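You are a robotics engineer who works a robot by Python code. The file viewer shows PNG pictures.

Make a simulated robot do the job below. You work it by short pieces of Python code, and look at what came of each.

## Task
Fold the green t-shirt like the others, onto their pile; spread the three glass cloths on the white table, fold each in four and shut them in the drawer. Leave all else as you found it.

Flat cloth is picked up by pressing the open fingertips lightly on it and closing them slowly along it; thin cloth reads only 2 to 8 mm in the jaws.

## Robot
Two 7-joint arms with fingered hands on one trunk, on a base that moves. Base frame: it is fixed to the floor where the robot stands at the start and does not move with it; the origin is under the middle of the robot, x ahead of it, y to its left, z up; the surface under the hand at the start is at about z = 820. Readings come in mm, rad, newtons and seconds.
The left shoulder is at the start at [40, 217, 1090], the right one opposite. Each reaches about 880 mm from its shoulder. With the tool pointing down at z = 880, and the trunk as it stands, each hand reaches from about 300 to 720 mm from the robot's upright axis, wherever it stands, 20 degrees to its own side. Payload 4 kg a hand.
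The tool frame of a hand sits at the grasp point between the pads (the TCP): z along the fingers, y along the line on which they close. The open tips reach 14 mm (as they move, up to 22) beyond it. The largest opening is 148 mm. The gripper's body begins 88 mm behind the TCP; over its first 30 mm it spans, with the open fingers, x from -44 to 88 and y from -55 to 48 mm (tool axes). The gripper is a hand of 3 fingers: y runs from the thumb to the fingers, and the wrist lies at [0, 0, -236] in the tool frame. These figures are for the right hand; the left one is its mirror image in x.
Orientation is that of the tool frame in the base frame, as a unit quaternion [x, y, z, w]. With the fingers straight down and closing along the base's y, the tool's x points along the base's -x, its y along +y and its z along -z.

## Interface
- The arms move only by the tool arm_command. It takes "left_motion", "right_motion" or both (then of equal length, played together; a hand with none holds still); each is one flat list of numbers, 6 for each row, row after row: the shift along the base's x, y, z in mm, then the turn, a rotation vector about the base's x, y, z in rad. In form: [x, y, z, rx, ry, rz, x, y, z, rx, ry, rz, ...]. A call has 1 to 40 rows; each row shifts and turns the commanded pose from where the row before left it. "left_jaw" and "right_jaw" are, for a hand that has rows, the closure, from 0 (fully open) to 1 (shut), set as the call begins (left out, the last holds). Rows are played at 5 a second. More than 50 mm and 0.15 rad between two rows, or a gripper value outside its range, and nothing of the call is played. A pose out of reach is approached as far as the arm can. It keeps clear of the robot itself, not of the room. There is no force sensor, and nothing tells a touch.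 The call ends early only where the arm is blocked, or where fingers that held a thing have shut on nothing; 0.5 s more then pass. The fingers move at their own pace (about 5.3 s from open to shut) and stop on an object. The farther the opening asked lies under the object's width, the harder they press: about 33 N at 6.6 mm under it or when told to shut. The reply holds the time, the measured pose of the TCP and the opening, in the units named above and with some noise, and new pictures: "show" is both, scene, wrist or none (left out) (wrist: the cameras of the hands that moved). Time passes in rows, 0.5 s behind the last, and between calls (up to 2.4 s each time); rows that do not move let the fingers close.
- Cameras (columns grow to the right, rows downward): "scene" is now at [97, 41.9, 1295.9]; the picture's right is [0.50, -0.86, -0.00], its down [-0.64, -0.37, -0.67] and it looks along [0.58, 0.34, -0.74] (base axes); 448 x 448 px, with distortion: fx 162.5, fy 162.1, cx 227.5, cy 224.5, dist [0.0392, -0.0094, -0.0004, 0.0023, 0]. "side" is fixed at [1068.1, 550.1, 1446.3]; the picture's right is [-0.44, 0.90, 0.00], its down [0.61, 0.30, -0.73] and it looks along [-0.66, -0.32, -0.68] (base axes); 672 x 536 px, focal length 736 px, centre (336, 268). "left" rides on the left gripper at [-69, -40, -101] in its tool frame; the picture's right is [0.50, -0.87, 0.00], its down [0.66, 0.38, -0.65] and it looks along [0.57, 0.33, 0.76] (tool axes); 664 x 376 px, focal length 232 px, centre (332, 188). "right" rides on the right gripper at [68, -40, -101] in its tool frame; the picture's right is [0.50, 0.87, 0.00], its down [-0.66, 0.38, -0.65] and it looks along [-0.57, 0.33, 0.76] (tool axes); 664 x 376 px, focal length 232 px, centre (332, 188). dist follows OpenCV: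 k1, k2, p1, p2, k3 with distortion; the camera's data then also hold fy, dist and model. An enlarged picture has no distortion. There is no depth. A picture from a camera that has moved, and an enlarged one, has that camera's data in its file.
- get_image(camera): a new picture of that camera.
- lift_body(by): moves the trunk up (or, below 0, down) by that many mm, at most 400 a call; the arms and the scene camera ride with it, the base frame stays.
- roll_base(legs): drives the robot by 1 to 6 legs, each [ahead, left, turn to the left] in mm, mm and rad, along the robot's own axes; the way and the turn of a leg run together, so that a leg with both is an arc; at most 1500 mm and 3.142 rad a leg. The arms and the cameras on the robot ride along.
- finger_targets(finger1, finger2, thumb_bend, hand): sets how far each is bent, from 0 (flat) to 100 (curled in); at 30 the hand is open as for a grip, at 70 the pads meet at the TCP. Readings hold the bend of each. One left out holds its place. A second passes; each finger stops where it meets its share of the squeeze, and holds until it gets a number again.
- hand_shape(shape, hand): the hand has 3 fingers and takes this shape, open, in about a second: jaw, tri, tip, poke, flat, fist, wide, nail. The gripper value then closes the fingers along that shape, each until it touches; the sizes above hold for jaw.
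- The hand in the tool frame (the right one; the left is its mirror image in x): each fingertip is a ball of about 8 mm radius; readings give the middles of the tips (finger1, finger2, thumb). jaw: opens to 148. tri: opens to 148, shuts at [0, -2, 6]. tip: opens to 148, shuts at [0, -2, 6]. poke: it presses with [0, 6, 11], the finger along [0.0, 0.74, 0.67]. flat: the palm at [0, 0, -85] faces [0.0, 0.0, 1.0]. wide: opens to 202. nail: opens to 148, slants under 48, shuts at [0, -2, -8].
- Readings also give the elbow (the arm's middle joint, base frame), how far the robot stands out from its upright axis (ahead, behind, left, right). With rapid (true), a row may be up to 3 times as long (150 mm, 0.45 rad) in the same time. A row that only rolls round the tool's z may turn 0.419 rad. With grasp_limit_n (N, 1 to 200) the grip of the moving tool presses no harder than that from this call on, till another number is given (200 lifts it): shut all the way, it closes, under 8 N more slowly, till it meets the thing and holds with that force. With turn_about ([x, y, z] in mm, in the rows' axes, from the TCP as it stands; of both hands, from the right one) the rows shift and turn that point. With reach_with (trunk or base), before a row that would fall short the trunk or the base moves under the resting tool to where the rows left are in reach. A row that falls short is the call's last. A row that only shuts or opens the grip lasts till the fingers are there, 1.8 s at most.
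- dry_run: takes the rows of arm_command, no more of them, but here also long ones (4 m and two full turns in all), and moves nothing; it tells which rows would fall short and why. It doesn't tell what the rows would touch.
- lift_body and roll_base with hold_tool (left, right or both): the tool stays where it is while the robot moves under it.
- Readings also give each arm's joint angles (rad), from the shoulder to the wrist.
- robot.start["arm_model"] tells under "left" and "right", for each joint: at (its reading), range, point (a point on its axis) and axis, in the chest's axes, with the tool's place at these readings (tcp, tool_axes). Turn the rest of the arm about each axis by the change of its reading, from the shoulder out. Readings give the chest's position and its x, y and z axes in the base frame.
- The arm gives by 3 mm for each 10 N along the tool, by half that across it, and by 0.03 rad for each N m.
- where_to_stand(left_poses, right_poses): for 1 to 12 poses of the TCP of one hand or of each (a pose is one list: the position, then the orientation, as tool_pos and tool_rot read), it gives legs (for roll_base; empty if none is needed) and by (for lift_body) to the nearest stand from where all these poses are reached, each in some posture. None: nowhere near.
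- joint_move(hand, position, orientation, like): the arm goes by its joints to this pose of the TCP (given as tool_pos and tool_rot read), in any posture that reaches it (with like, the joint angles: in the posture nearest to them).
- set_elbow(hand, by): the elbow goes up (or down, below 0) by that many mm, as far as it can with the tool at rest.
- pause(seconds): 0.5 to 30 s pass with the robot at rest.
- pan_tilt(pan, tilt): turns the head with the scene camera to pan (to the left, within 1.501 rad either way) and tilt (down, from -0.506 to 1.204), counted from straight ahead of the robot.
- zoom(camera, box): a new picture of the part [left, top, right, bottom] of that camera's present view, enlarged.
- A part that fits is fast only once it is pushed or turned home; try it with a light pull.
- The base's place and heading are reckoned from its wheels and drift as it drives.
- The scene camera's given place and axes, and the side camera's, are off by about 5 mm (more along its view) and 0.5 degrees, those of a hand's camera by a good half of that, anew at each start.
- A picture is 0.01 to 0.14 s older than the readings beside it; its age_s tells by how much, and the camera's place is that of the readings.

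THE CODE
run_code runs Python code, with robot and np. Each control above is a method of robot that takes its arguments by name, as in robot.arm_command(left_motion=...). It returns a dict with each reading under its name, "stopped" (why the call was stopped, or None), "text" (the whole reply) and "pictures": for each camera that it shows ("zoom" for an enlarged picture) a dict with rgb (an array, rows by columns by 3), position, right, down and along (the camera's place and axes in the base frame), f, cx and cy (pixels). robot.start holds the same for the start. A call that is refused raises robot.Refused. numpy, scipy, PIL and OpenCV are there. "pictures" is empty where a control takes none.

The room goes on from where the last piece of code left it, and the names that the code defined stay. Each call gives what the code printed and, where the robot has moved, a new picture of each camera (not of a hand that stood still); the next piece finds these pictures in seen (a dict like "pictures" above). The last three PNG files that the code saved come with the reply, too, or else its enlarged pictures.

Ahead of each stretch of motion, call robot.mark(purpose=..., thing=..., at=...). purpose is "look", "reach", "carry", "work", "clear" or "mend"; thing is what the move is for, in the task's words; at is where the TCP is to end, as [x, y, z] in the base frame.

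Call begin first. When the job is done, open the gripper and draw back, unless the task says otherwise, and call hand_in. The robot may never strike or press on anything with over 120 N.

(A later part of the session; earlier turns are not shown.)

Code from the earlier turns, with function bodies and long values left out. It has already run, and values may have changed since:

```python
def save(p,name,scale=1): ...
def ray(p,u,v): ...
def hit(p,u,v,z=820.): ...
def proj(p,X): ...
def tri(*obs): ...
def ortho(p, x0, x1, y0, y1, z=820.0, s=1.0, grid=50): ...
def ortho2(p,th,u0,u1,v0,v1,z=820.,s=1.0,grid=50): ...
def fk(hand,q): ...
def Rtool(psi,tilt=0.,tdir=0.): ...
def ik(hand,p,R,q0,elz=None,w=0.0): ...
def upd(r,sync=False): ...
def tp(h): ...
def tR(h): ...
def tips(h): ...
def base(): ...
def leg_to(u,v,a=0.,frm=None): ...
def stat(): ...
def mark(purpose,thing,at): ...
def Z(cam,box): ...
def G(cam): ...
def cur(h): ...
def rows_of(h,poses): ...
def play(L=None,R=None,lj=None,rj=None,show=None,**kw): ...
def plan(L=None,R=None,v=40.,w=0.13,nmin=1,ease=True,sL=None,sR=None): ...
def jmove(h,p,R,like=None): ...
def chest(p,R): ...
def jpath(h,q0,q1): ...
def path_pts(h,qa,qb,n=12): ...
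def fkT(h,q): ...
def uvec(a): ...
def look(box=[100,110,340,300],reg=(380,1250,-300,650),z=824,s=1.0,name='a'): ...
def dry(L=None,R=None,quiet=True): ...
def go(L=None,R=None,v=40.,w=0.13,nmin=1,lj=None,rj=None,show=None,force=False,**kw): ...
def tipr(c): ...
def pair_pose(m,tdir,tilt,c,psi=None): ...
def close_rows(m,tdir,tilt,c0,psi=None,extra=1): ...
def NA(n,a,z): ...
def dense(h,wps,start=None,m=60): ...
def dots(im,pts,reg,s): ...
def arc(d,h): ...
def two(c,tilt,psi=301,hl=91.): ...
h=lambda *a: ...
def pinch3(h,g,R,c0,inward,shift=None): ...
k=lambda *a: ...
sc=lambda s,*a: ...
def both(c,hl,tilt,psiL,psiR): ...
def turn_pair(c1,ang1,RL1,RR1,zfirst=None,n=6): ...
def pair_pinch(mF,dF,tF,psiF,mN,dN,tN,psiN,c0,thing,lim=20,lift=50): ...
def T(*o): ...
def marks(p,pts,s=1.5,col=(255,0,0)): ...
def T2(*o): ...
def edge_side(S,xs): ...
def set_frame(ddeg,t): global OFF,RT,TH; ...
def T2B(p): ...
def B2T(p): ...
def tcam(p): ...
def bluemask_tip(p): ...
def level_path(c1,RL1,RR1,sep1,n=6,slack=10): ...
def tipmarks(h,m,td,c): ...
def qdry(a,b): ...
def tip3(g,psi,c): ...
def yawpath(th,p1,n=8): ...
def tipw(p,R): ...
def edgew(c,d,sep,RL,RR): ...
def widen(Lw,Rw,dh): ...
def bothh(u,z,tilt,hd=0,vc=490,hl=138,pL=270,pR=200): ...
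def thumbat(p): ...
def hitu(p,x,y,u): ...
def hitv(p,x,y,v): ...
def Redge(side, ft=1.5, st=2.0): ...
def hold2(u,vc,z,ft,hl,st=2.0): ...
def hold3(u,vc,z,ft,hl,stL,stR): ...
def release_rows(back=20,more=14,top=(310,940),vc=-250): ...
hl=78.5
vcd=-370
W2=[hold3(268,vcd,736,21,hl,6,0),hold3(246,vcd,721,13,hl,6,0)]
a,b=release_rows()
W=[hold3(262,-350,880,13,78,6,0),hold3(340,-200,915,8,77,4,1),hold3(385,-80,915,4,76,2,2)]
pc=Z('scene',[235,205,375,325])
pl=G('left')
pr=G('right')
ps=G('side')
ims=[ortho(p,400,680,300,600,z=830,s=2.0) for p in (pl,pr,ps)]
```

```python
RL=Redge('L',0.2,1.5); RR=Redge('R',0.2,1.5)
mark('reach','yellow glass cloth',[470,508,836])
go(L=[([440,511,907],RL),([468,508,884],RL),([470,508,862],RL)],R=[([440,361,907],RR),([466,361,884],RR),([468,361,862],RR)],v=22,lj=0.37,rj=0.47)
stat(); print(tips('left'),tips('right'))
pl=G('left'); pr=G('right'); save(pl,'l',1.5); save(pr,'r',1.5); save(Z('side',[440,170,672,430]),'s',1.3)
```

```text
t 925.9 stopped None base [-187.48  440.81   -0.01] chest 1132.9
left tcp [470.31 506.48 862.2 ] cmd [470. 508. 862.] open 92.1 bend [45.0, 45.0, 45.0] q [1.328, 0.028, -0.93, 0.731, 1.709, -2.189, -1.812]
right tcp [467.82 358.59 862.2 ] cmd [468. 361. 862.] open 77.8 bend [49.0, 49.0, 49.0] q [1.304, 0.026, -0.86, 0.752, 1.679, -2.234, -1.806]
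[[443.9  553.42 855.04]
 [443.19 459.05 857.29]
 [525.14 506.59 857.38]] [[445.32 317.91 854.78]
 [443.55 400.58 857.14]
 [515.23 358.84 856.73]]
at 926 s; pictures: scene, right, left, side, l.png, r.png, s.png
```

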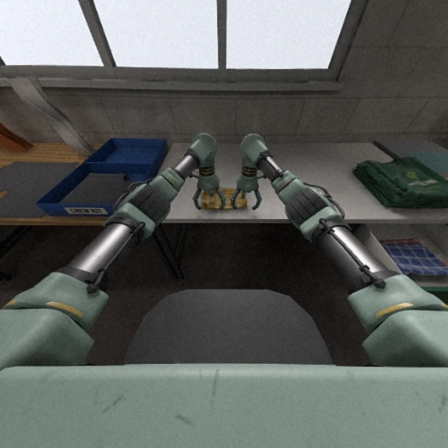

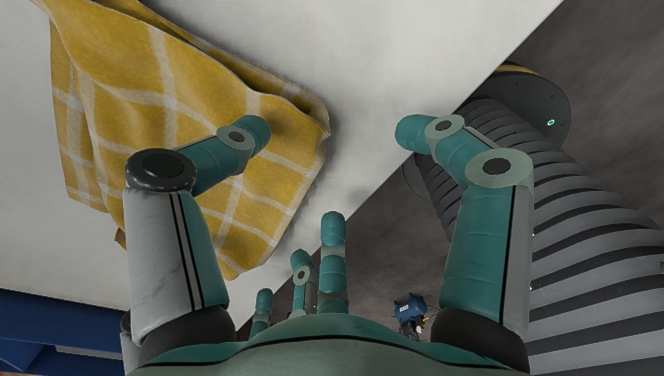

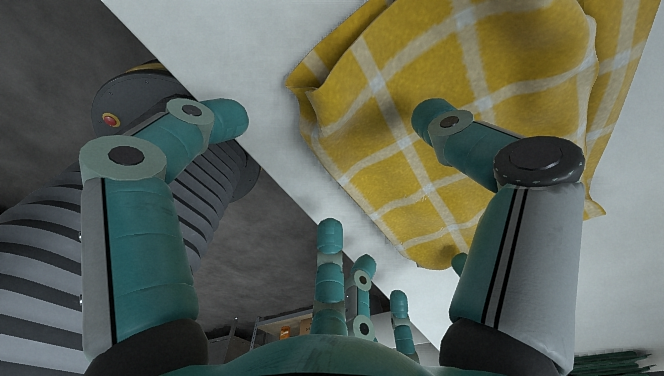

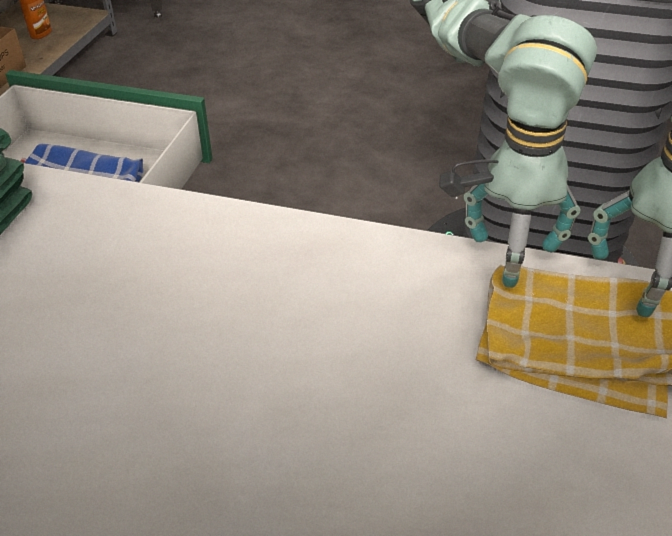

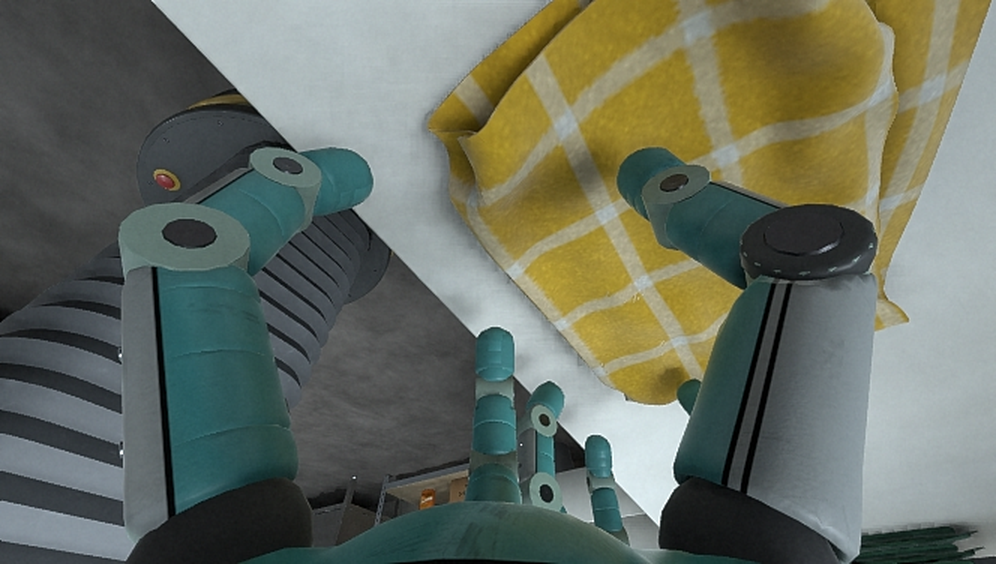

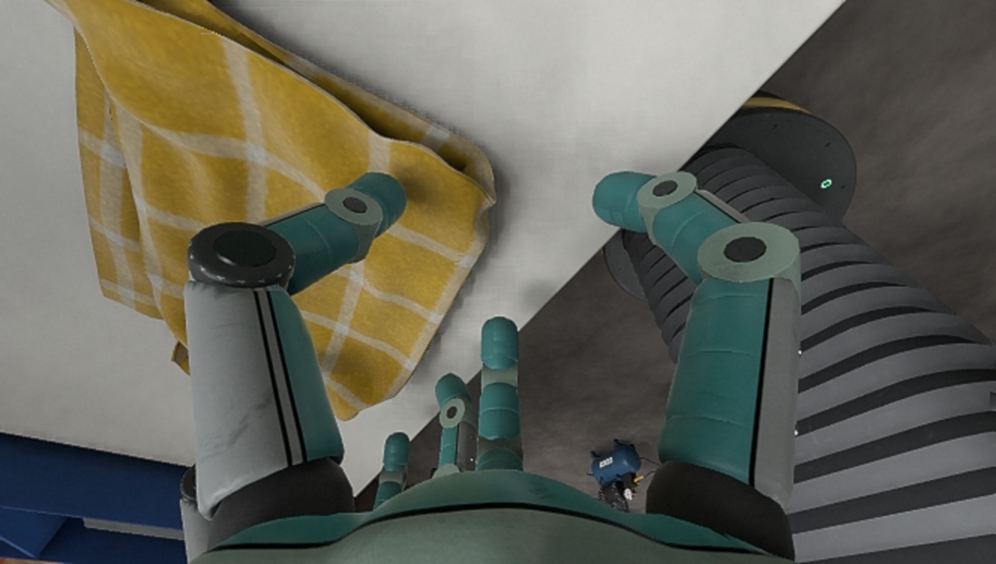

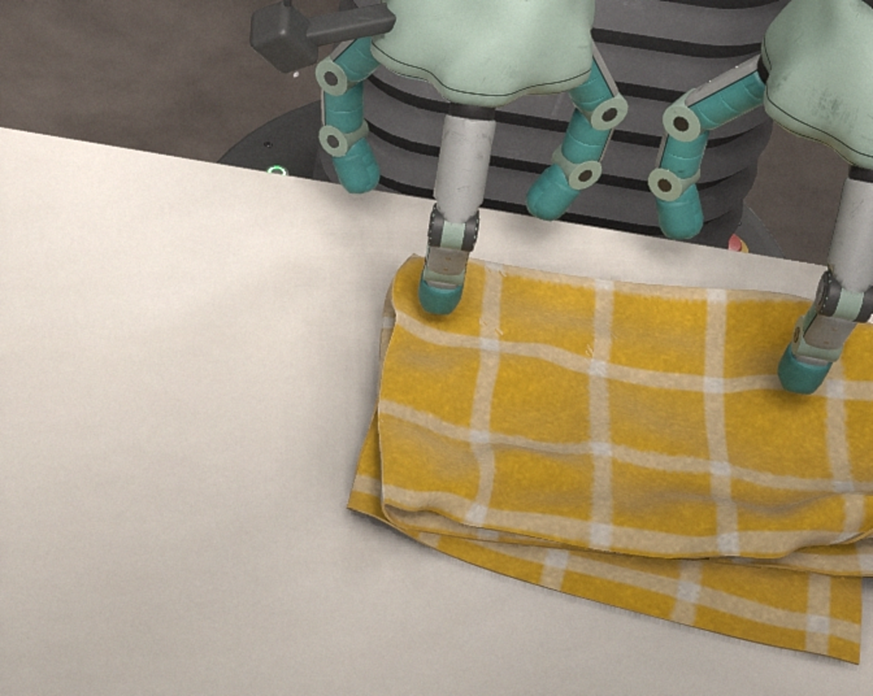

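```python
go(L=[([470,509,836.0],RL)],R=[([468,362,836.3],RR)],v=6)
stat(); print(tips('left'),tips('right'))
pl=G('left'); pr=G('right'); save(pl,'l',1.5); save(pr,'r',1.5); save(Z('side',[440,170,672,430]),'s',1.3)
```

```text
t 927.7 stopped None base [-187.48  440.81   -0.01] chest 1132.9
left tcp [469.74 507.28 836.5 ] cmd [470. 509. 836.] open 92.1 bend [45.0, 45.0, 45.0] q [1.292, 0.024, -0.935, 0.714, 1.648, -2.117, -1.869]
right tcp [468.42 360.31 837.3 ] cmd [468.  362.  836.3] open 77.7 bend [49.0, 49.0, 49.0] q [1.274, 0.016, -0.867, 0.721, 1.611, -2.152, -1.873]
[[443.33 554.21 829.23]
 [442.62 459.85 831.63]
 [524.57 507.39 831.75]] [[445.94 319.63 829.82]
 [444.16 402.3  832.16]
 [515.85 360.57 831.96]]
at 928 s; pictures: scene, right, left, side, l.png, r.png, s.png
```

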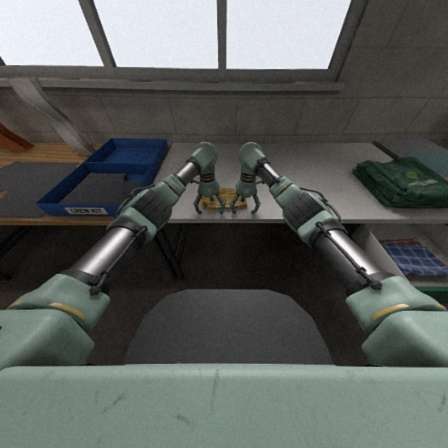

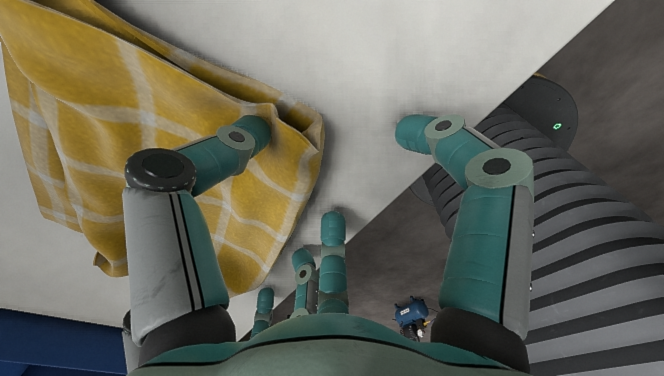

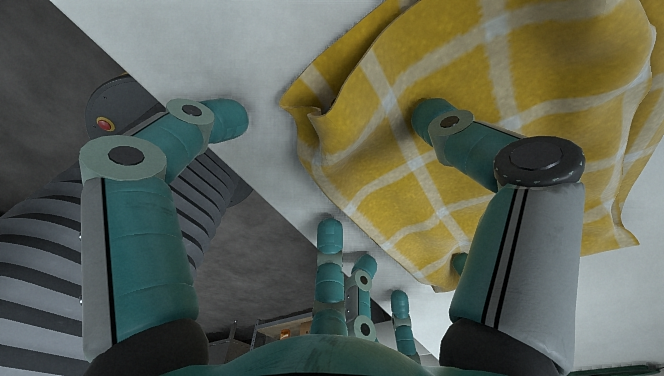

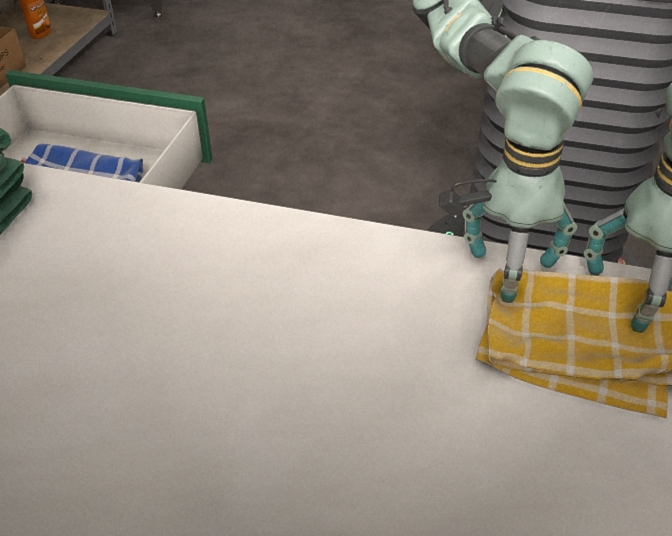

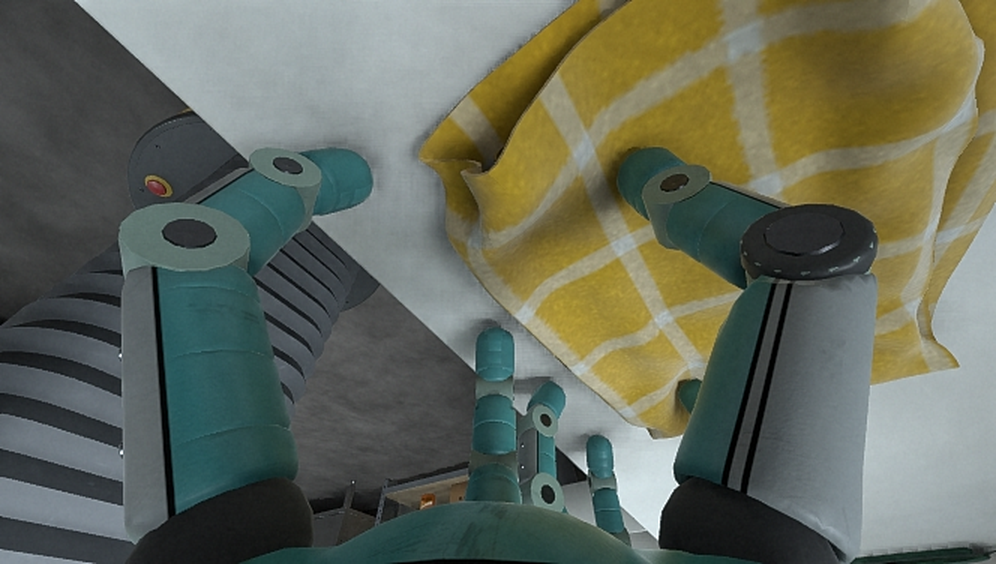

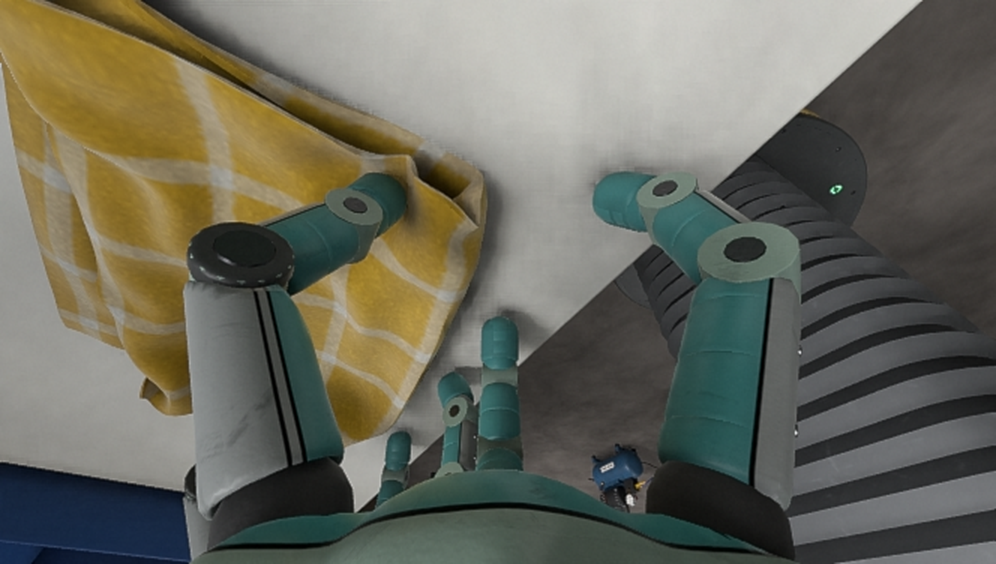

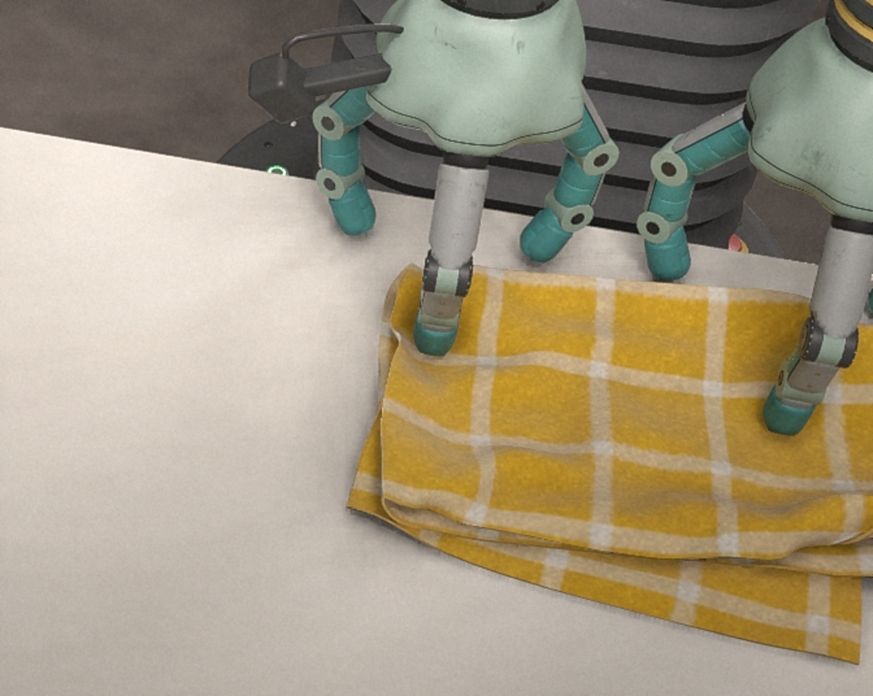

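```python
pL=np.array([470,509,835.5]); pR=np.array([468,362,835.8])
n=18
a=[(pL+np.array([14,0,-0.3])*(i+1)/n,RL) for i in range(n)]
b=[(pR+np.array([14,2,-0.5])*min(1,(i+1)/15),RR) for i in range(n)]
play(a,b,lj=1,rj=1,grasp_limit_n=24)
stat(); print(tips('left'),tips('right'))
pl=G('left'); pr=G('right'); save(pl,'l',1.5); save(pr,'r',1.5); save(Z('side',[440,170,672,430]),'s',1.3)
```

```text
t 931.9 stopped None base [-187.48  440.81   -0.01] chest 1132.9
left tcp [485.39 506.85 837.1 ] cmd [484.  509.  835.2] open 12.0 bend [71.0, 68.0, 65.0] q [1.363, -0.063, -0.935, 0.447, 1.567, -1.984, -2.066]
right tcp [482.85 362.83 838.6 ] cmd [482.  364.  835.3] open 0.1 bend [70.0, 69.0, 68.0] q [1.344, -0.059, -0.869, 0.482, 1.532, -2.021, -2.054]
[[482.44 512.43 831.16]
 [480.37 495.27 832.92]
 [501.82 506.68 831.79]] [[478.98 356.16 831.36]
 [479.75 370.79 830.76]
 [495.16 362.45 832.82]]
at 932 s; pictures: scene, right, left, side, l.png, r.png, s.png
```

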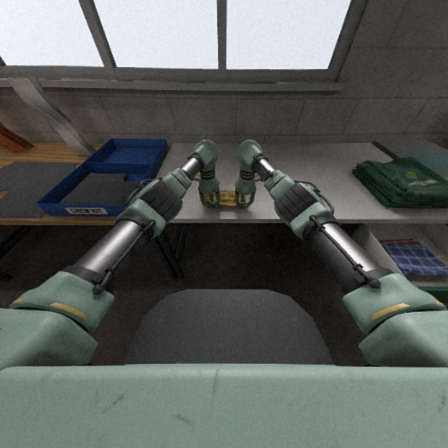

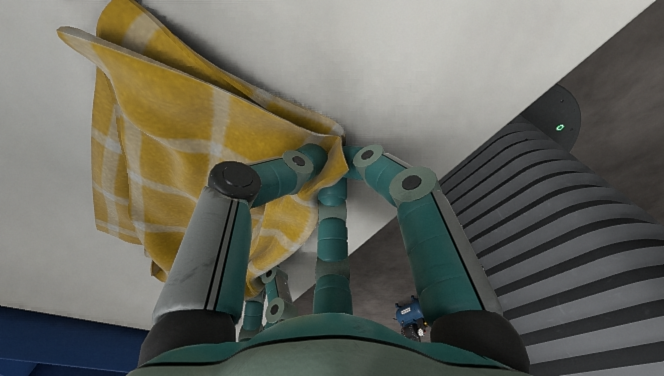

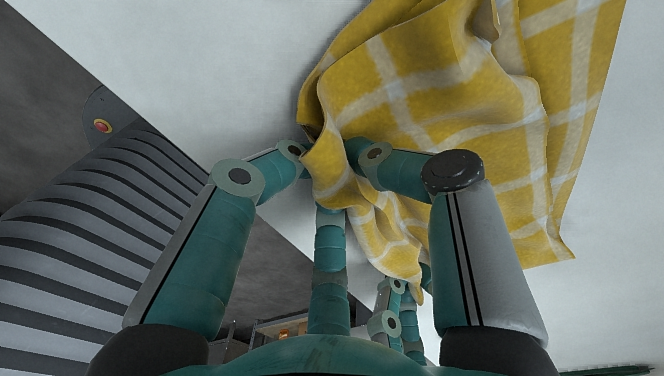

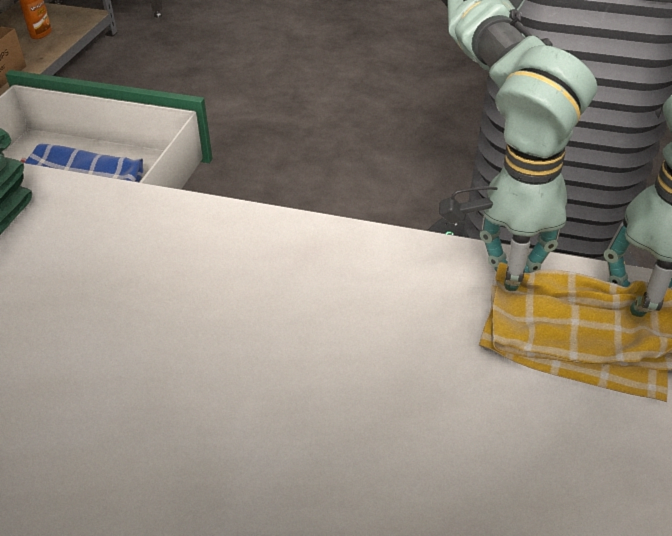

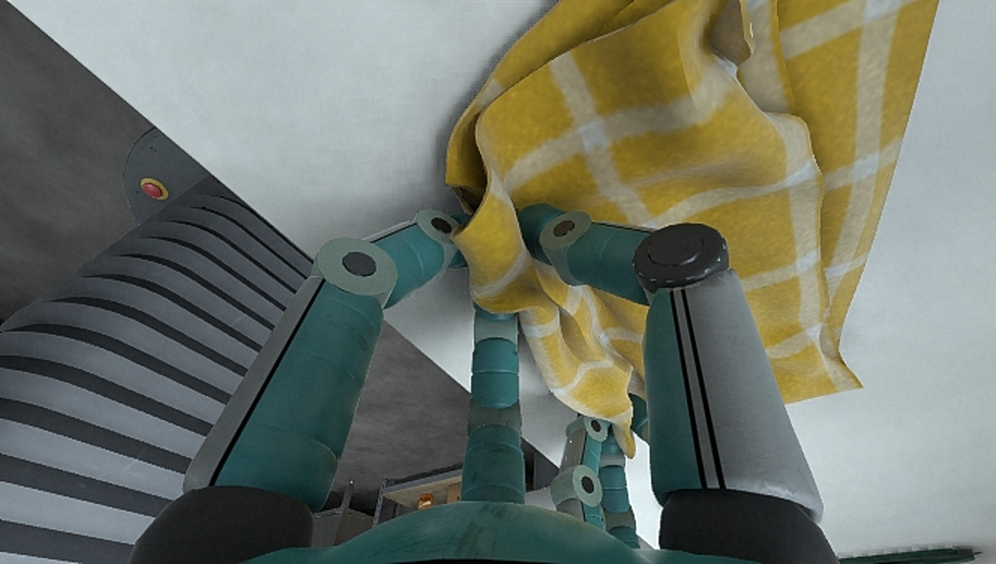

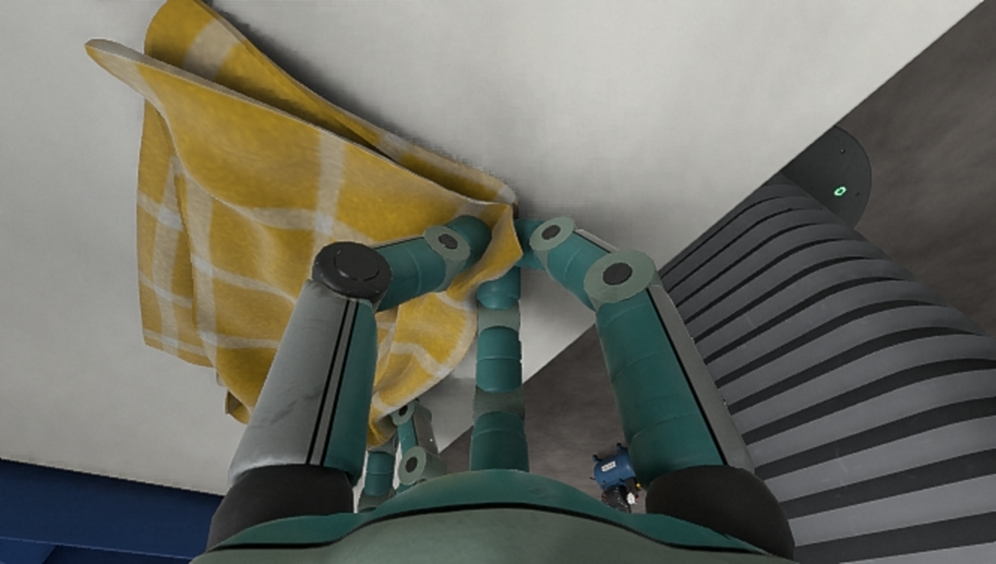

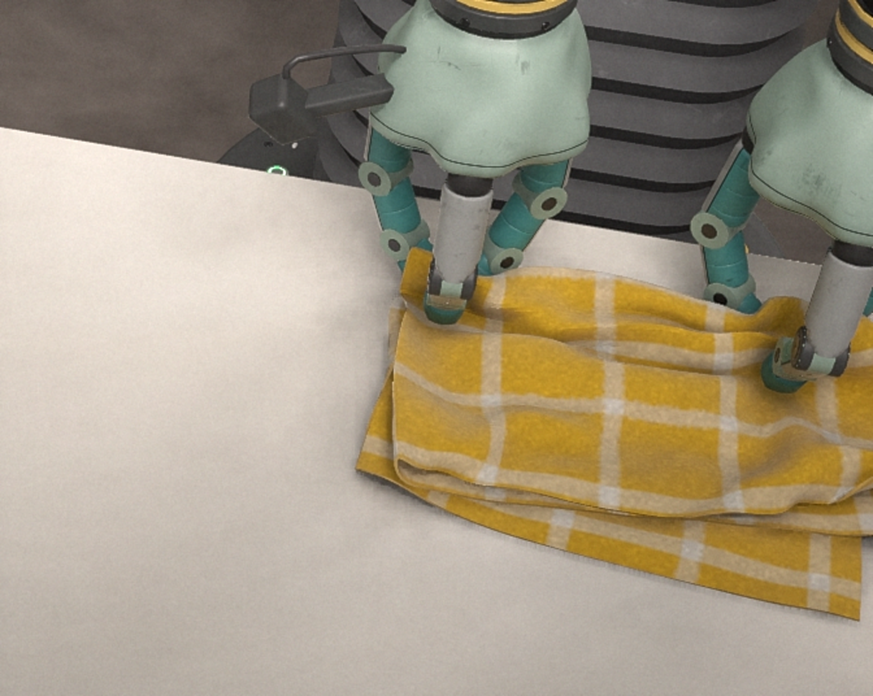

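```python
save(Z('right',[270,100,400,220]),'r',1.8); save(Z('left',[260,90,400,230]),'l',1.8); save(Z('scene',[195,180,265,220]),'c',2)
```

```text
at 932 s; pictures: r.png, l.png, c.png
```

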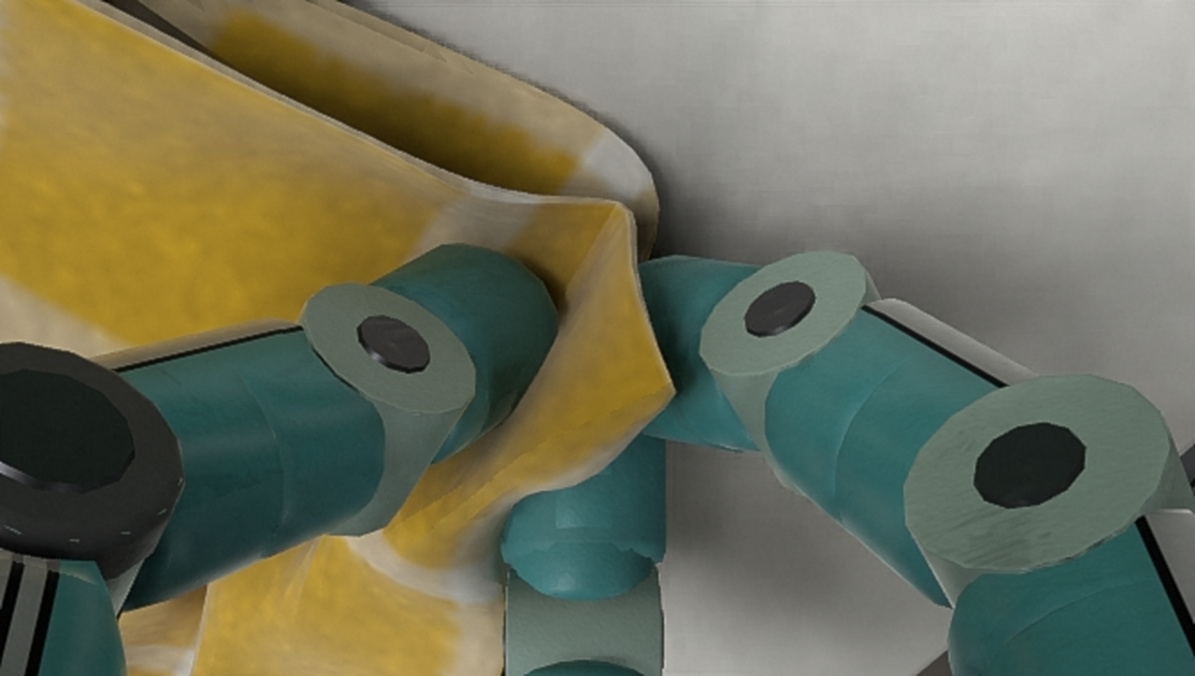

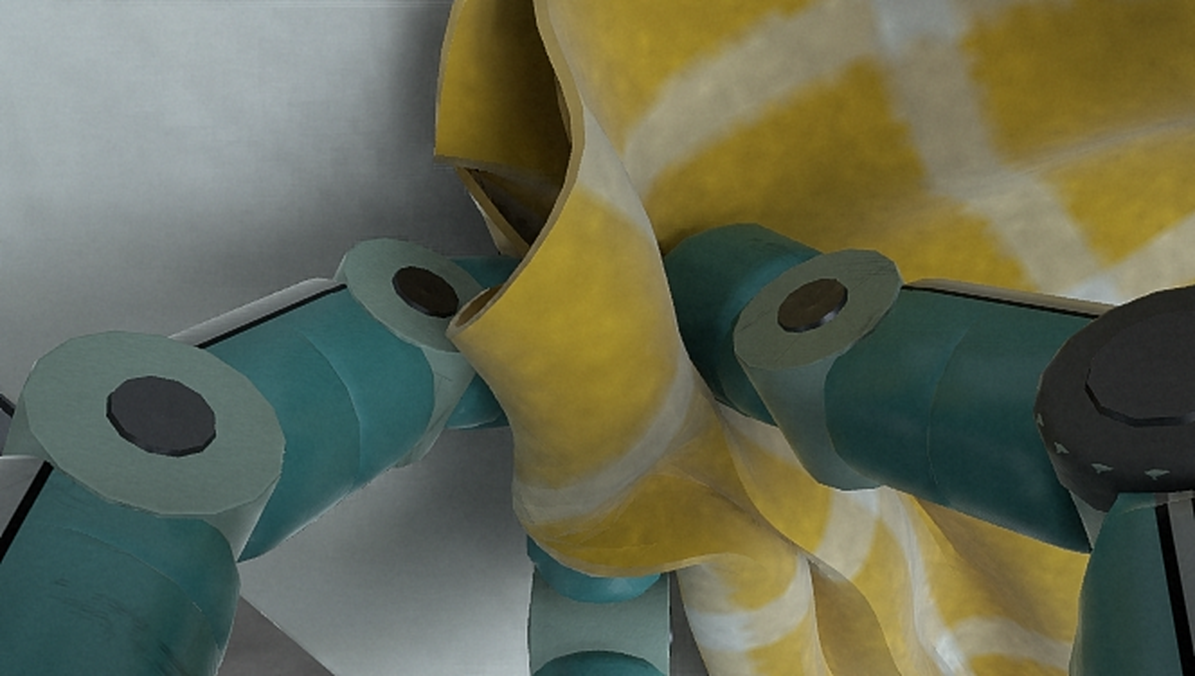

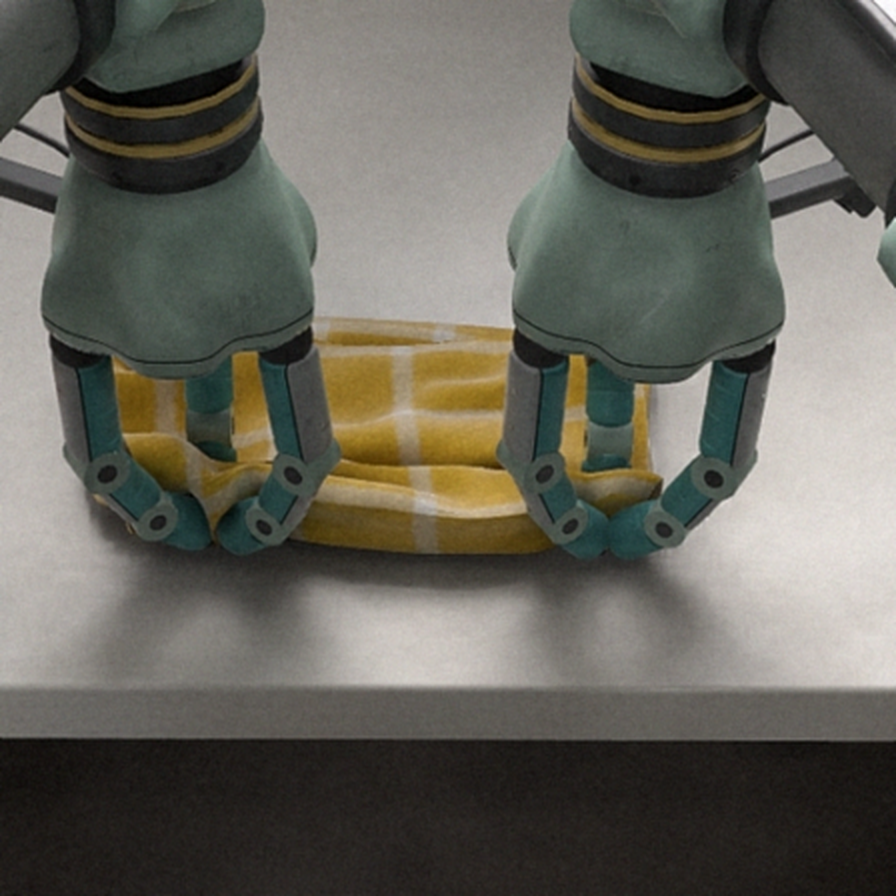

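```python
vc=436.5; hl=72.5
mark('carry','yellow glass cloth',[360,-295,840])
W=[hold2(490,vc,885,8,hl)]
go(L=[w[0] for w in W],R=[w[1] for w in W],v=10,w=0.06)
stat()
pl=G('left'); pr=G('right'); save(pl,'l',1.5); save(pr,'r',1.5); save(Z('side',[440,150,672,430]),'s',1.3)
```

```text
t 934.0 stopped None base [-187.48  440.81   -0.01] chest 1132.9
left tcp [488.97 507.05 891.7 ] cmd [489.17 509.21 890.94] open 12.2 bend [71.0, 68.0, 65.0] q [1.335, 0.073, -0.922, 0.871, 1.648, -2.15, -1.778]
right tcp [488.64 361.73 891.5 ] cmd [489.17 363.79 890.94] open 0.1 bend [70.0, 69.0, 68.0] q [1.314, 0.058, -0.857, 0.874, 1.604, -2.178, -1.792]
at 934 s; pictures: scene, right, left, side, l.png, r.png, s.png
```

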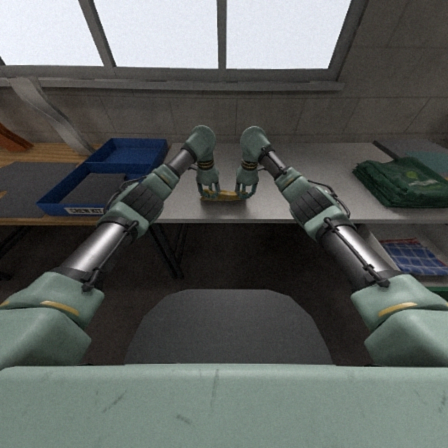

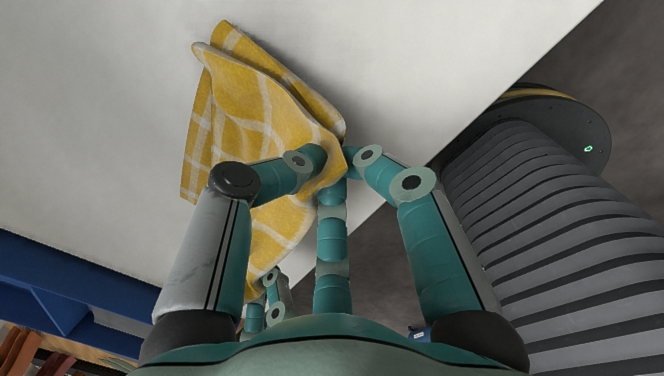

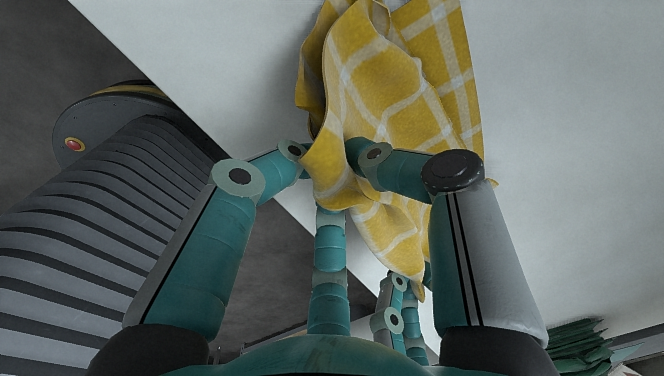

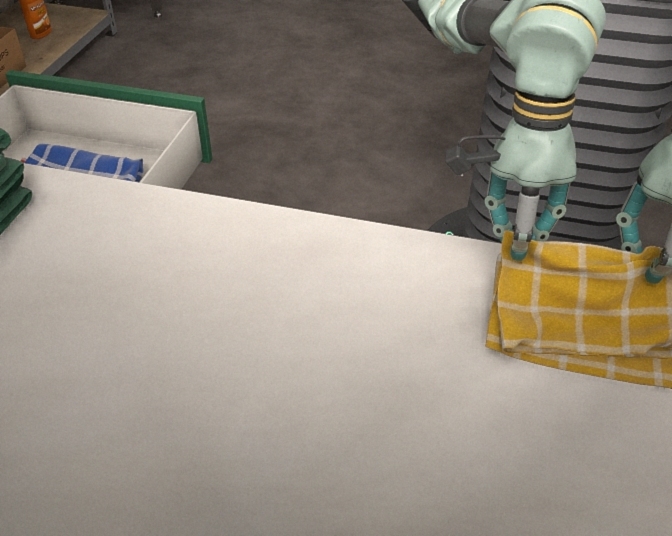

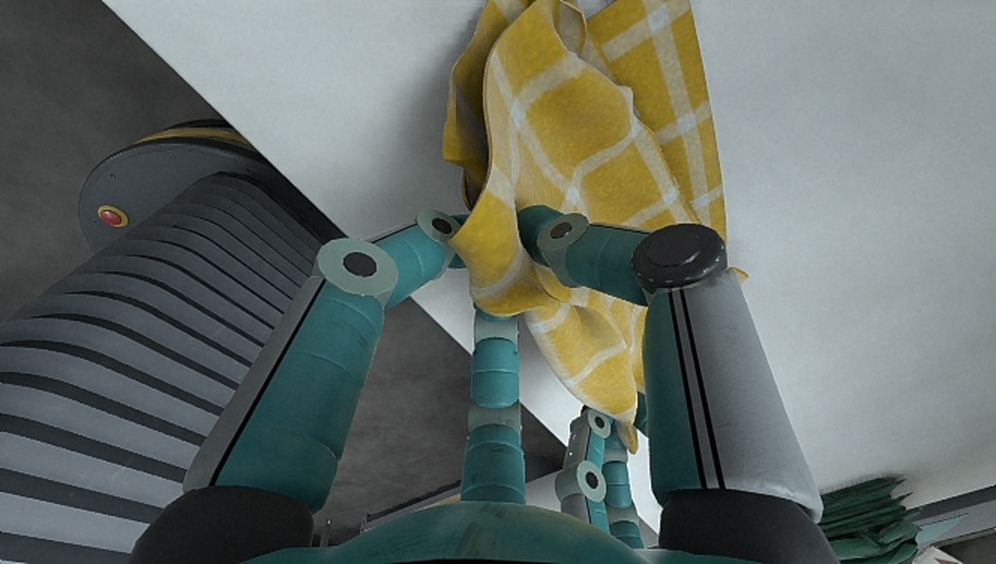

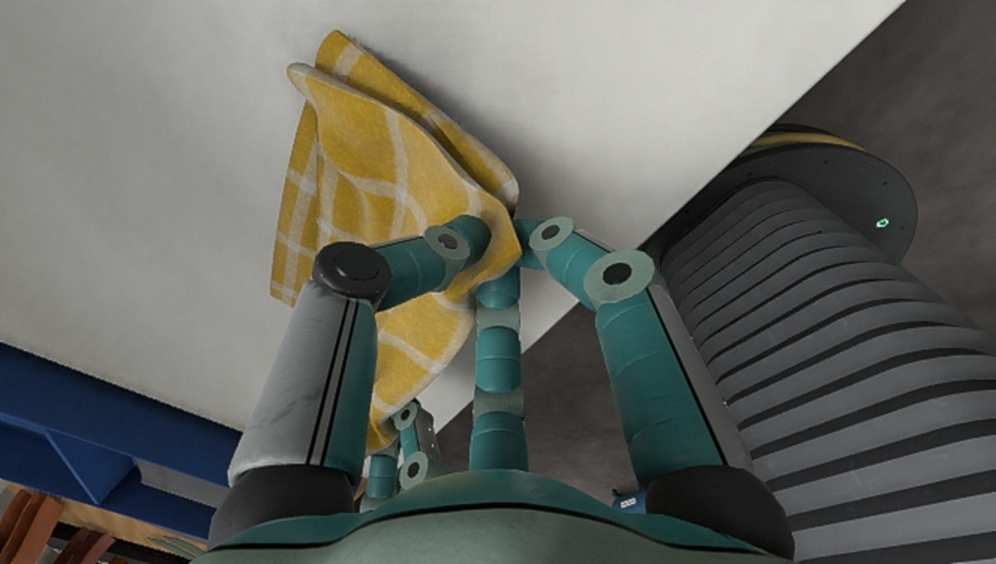

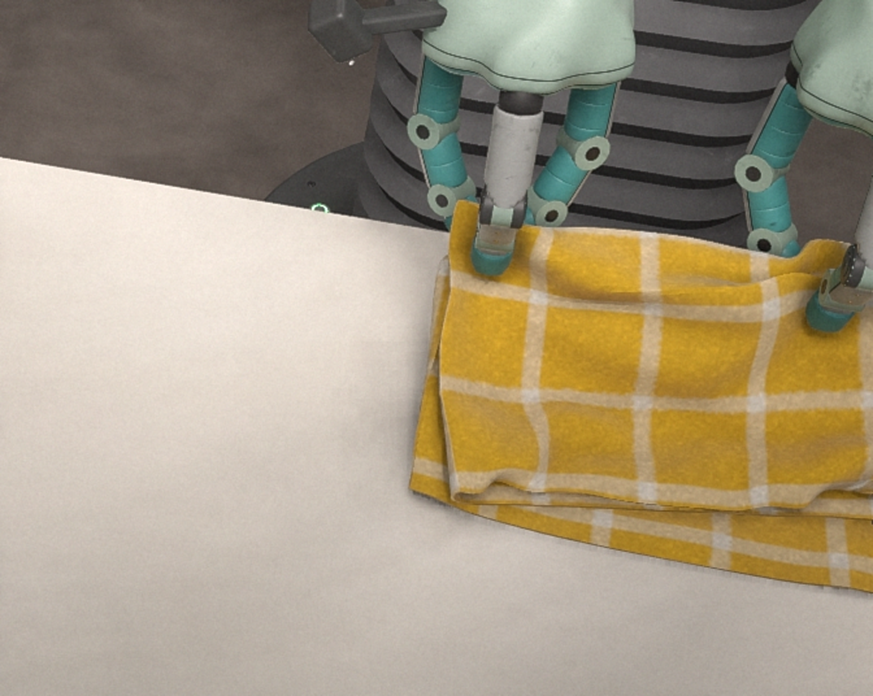

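```python
W=[hold2(500,vc,945,16,hl)]
go(L=[w[0] for w in W],R=[w[1] for w in W],v=12,w=0.06)
stat()
pl=G('left'); pr=G('right'); save(pl,'l',1.5); save(pr,'r',1.5); save(Z('side',[440,130,672,410]),'s',1.3)
```

```text
t 936.7 stopped None base [-187.48  440.81   -0.01] chest 1132.9
left tcp [498.1  507.62 951.4 ] cmd [498.35 509.21 950.76] open 12.2 bend [71.0, 68.0, 65.0] q [1.382, 0.127, -0.923, 1.052, 1.655, -2.19, -1.669]
right tcp [498.94 362.62 951.  ] cmd [498.35 363.79 950.76] open 0.1 bend [70.0, 69.0, 68.0] q [1.361, 0.099, -0.855, 1.035, 1.614, -2.22, -1.695]
at 937 s; pictures: scene, right, left, side, l.png, r.png, s.png
```

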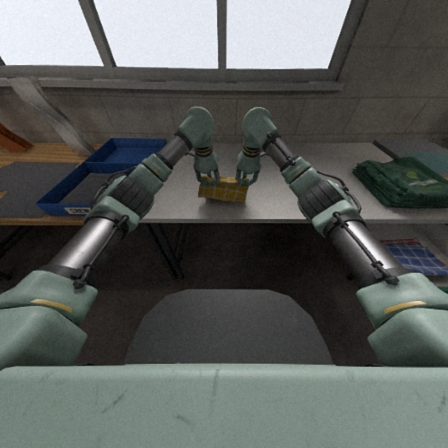

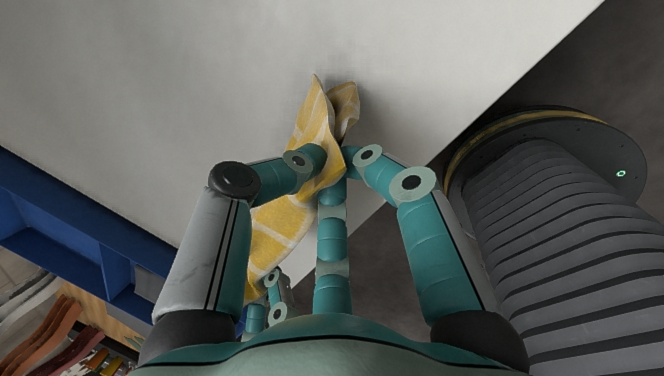

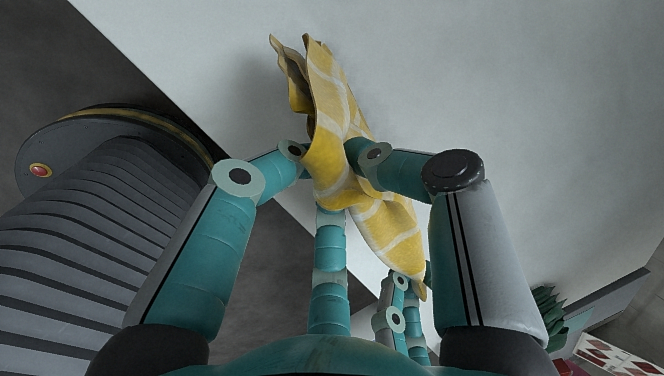

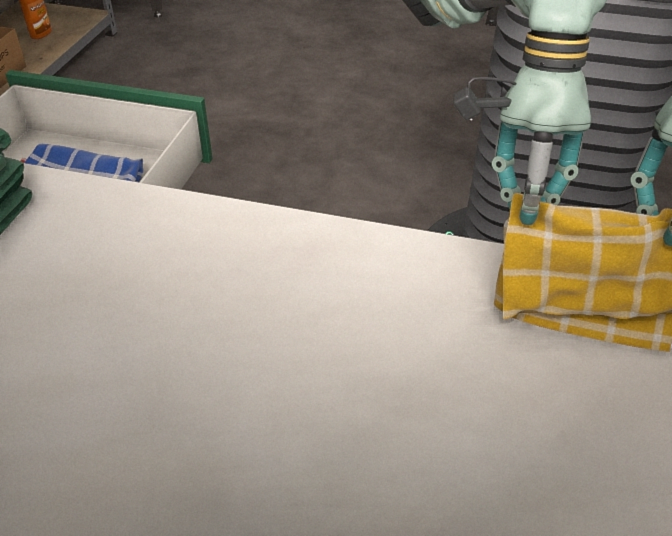

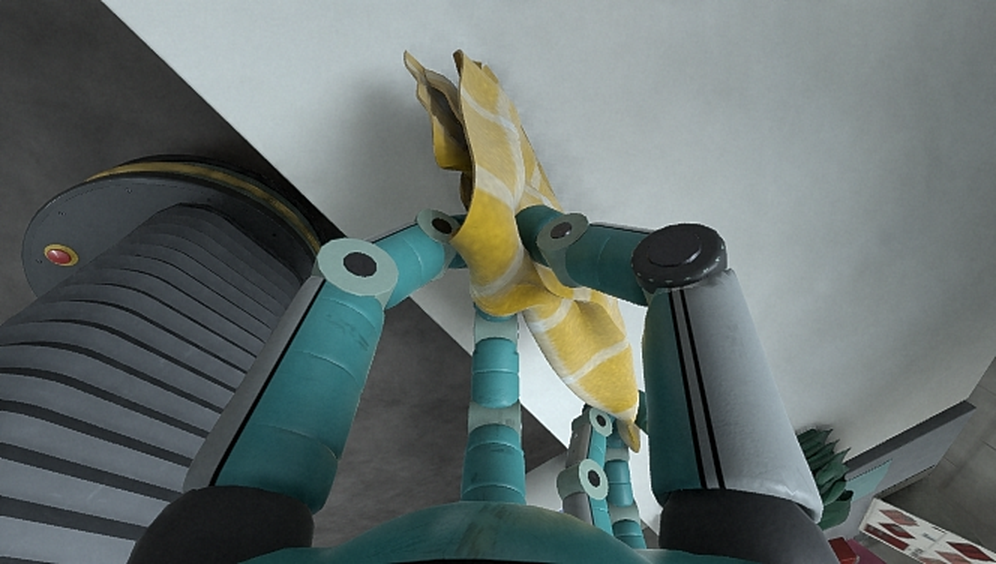

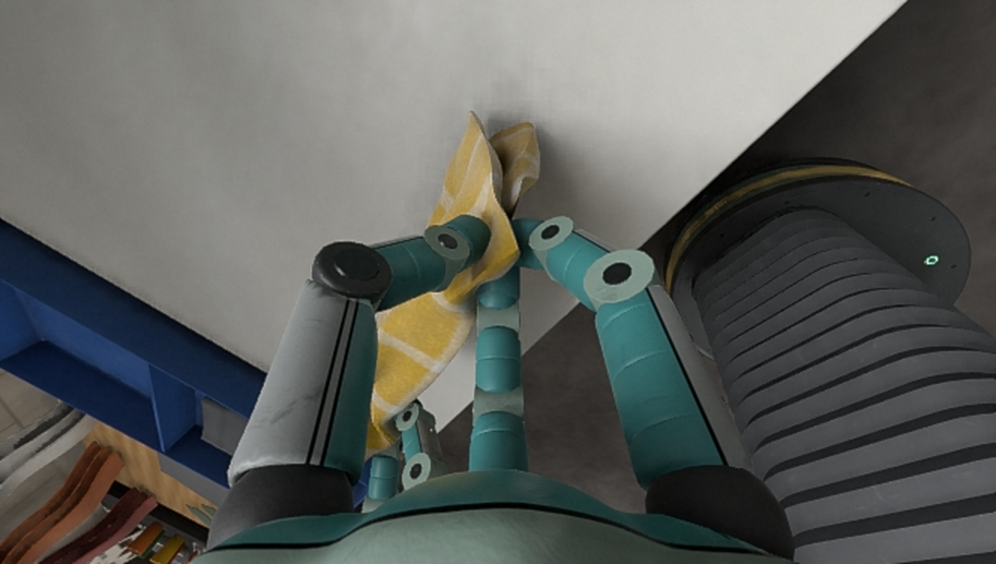

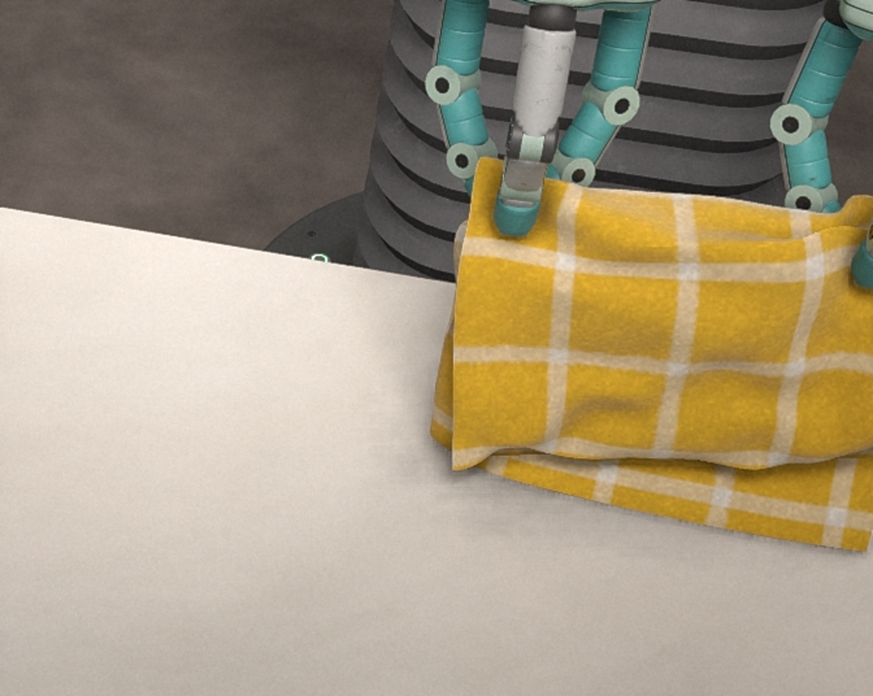

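```python
W=[hold2(492,vc,985,22,hl),hold2(470,vc,1008,26,hl)]
go(L=[w[0] for w in W],R=[w[1] for w in W],v=12,w=0.06)
stat()
pl=G('left'); pr=G('right'); save(pl,'l',1.5); save(Z('scene',[180,140,275,215]),'c',2); save(Z('side',[440,90,672,370]),'s',1.3)
```

```text
t 938.9 stopped None base [-187.48  440.81   -0.01] chest 1132.9
left tcp [ 467.18  507.72 1013.8 ] cmd [ 467.37  509.2  1013.39] open 12.2 bend [71.0, 68.0, 65.0] q [1.424, 0.246, -0.979, 1.431, 1.758, -2.292, -1.379]
right tcp [ 467.08  362.57 1013.7 ] cmd [ 467.37  363.8  1013.39] open 0.1 bend [70.0, 70.0, 68.0] q [1.393, 0.222, -0.913, 1.422, 1.745, -2.339, -1.393]
at 939 s; pictures: scene, right, left, side, l.png, c.png, s.png
```

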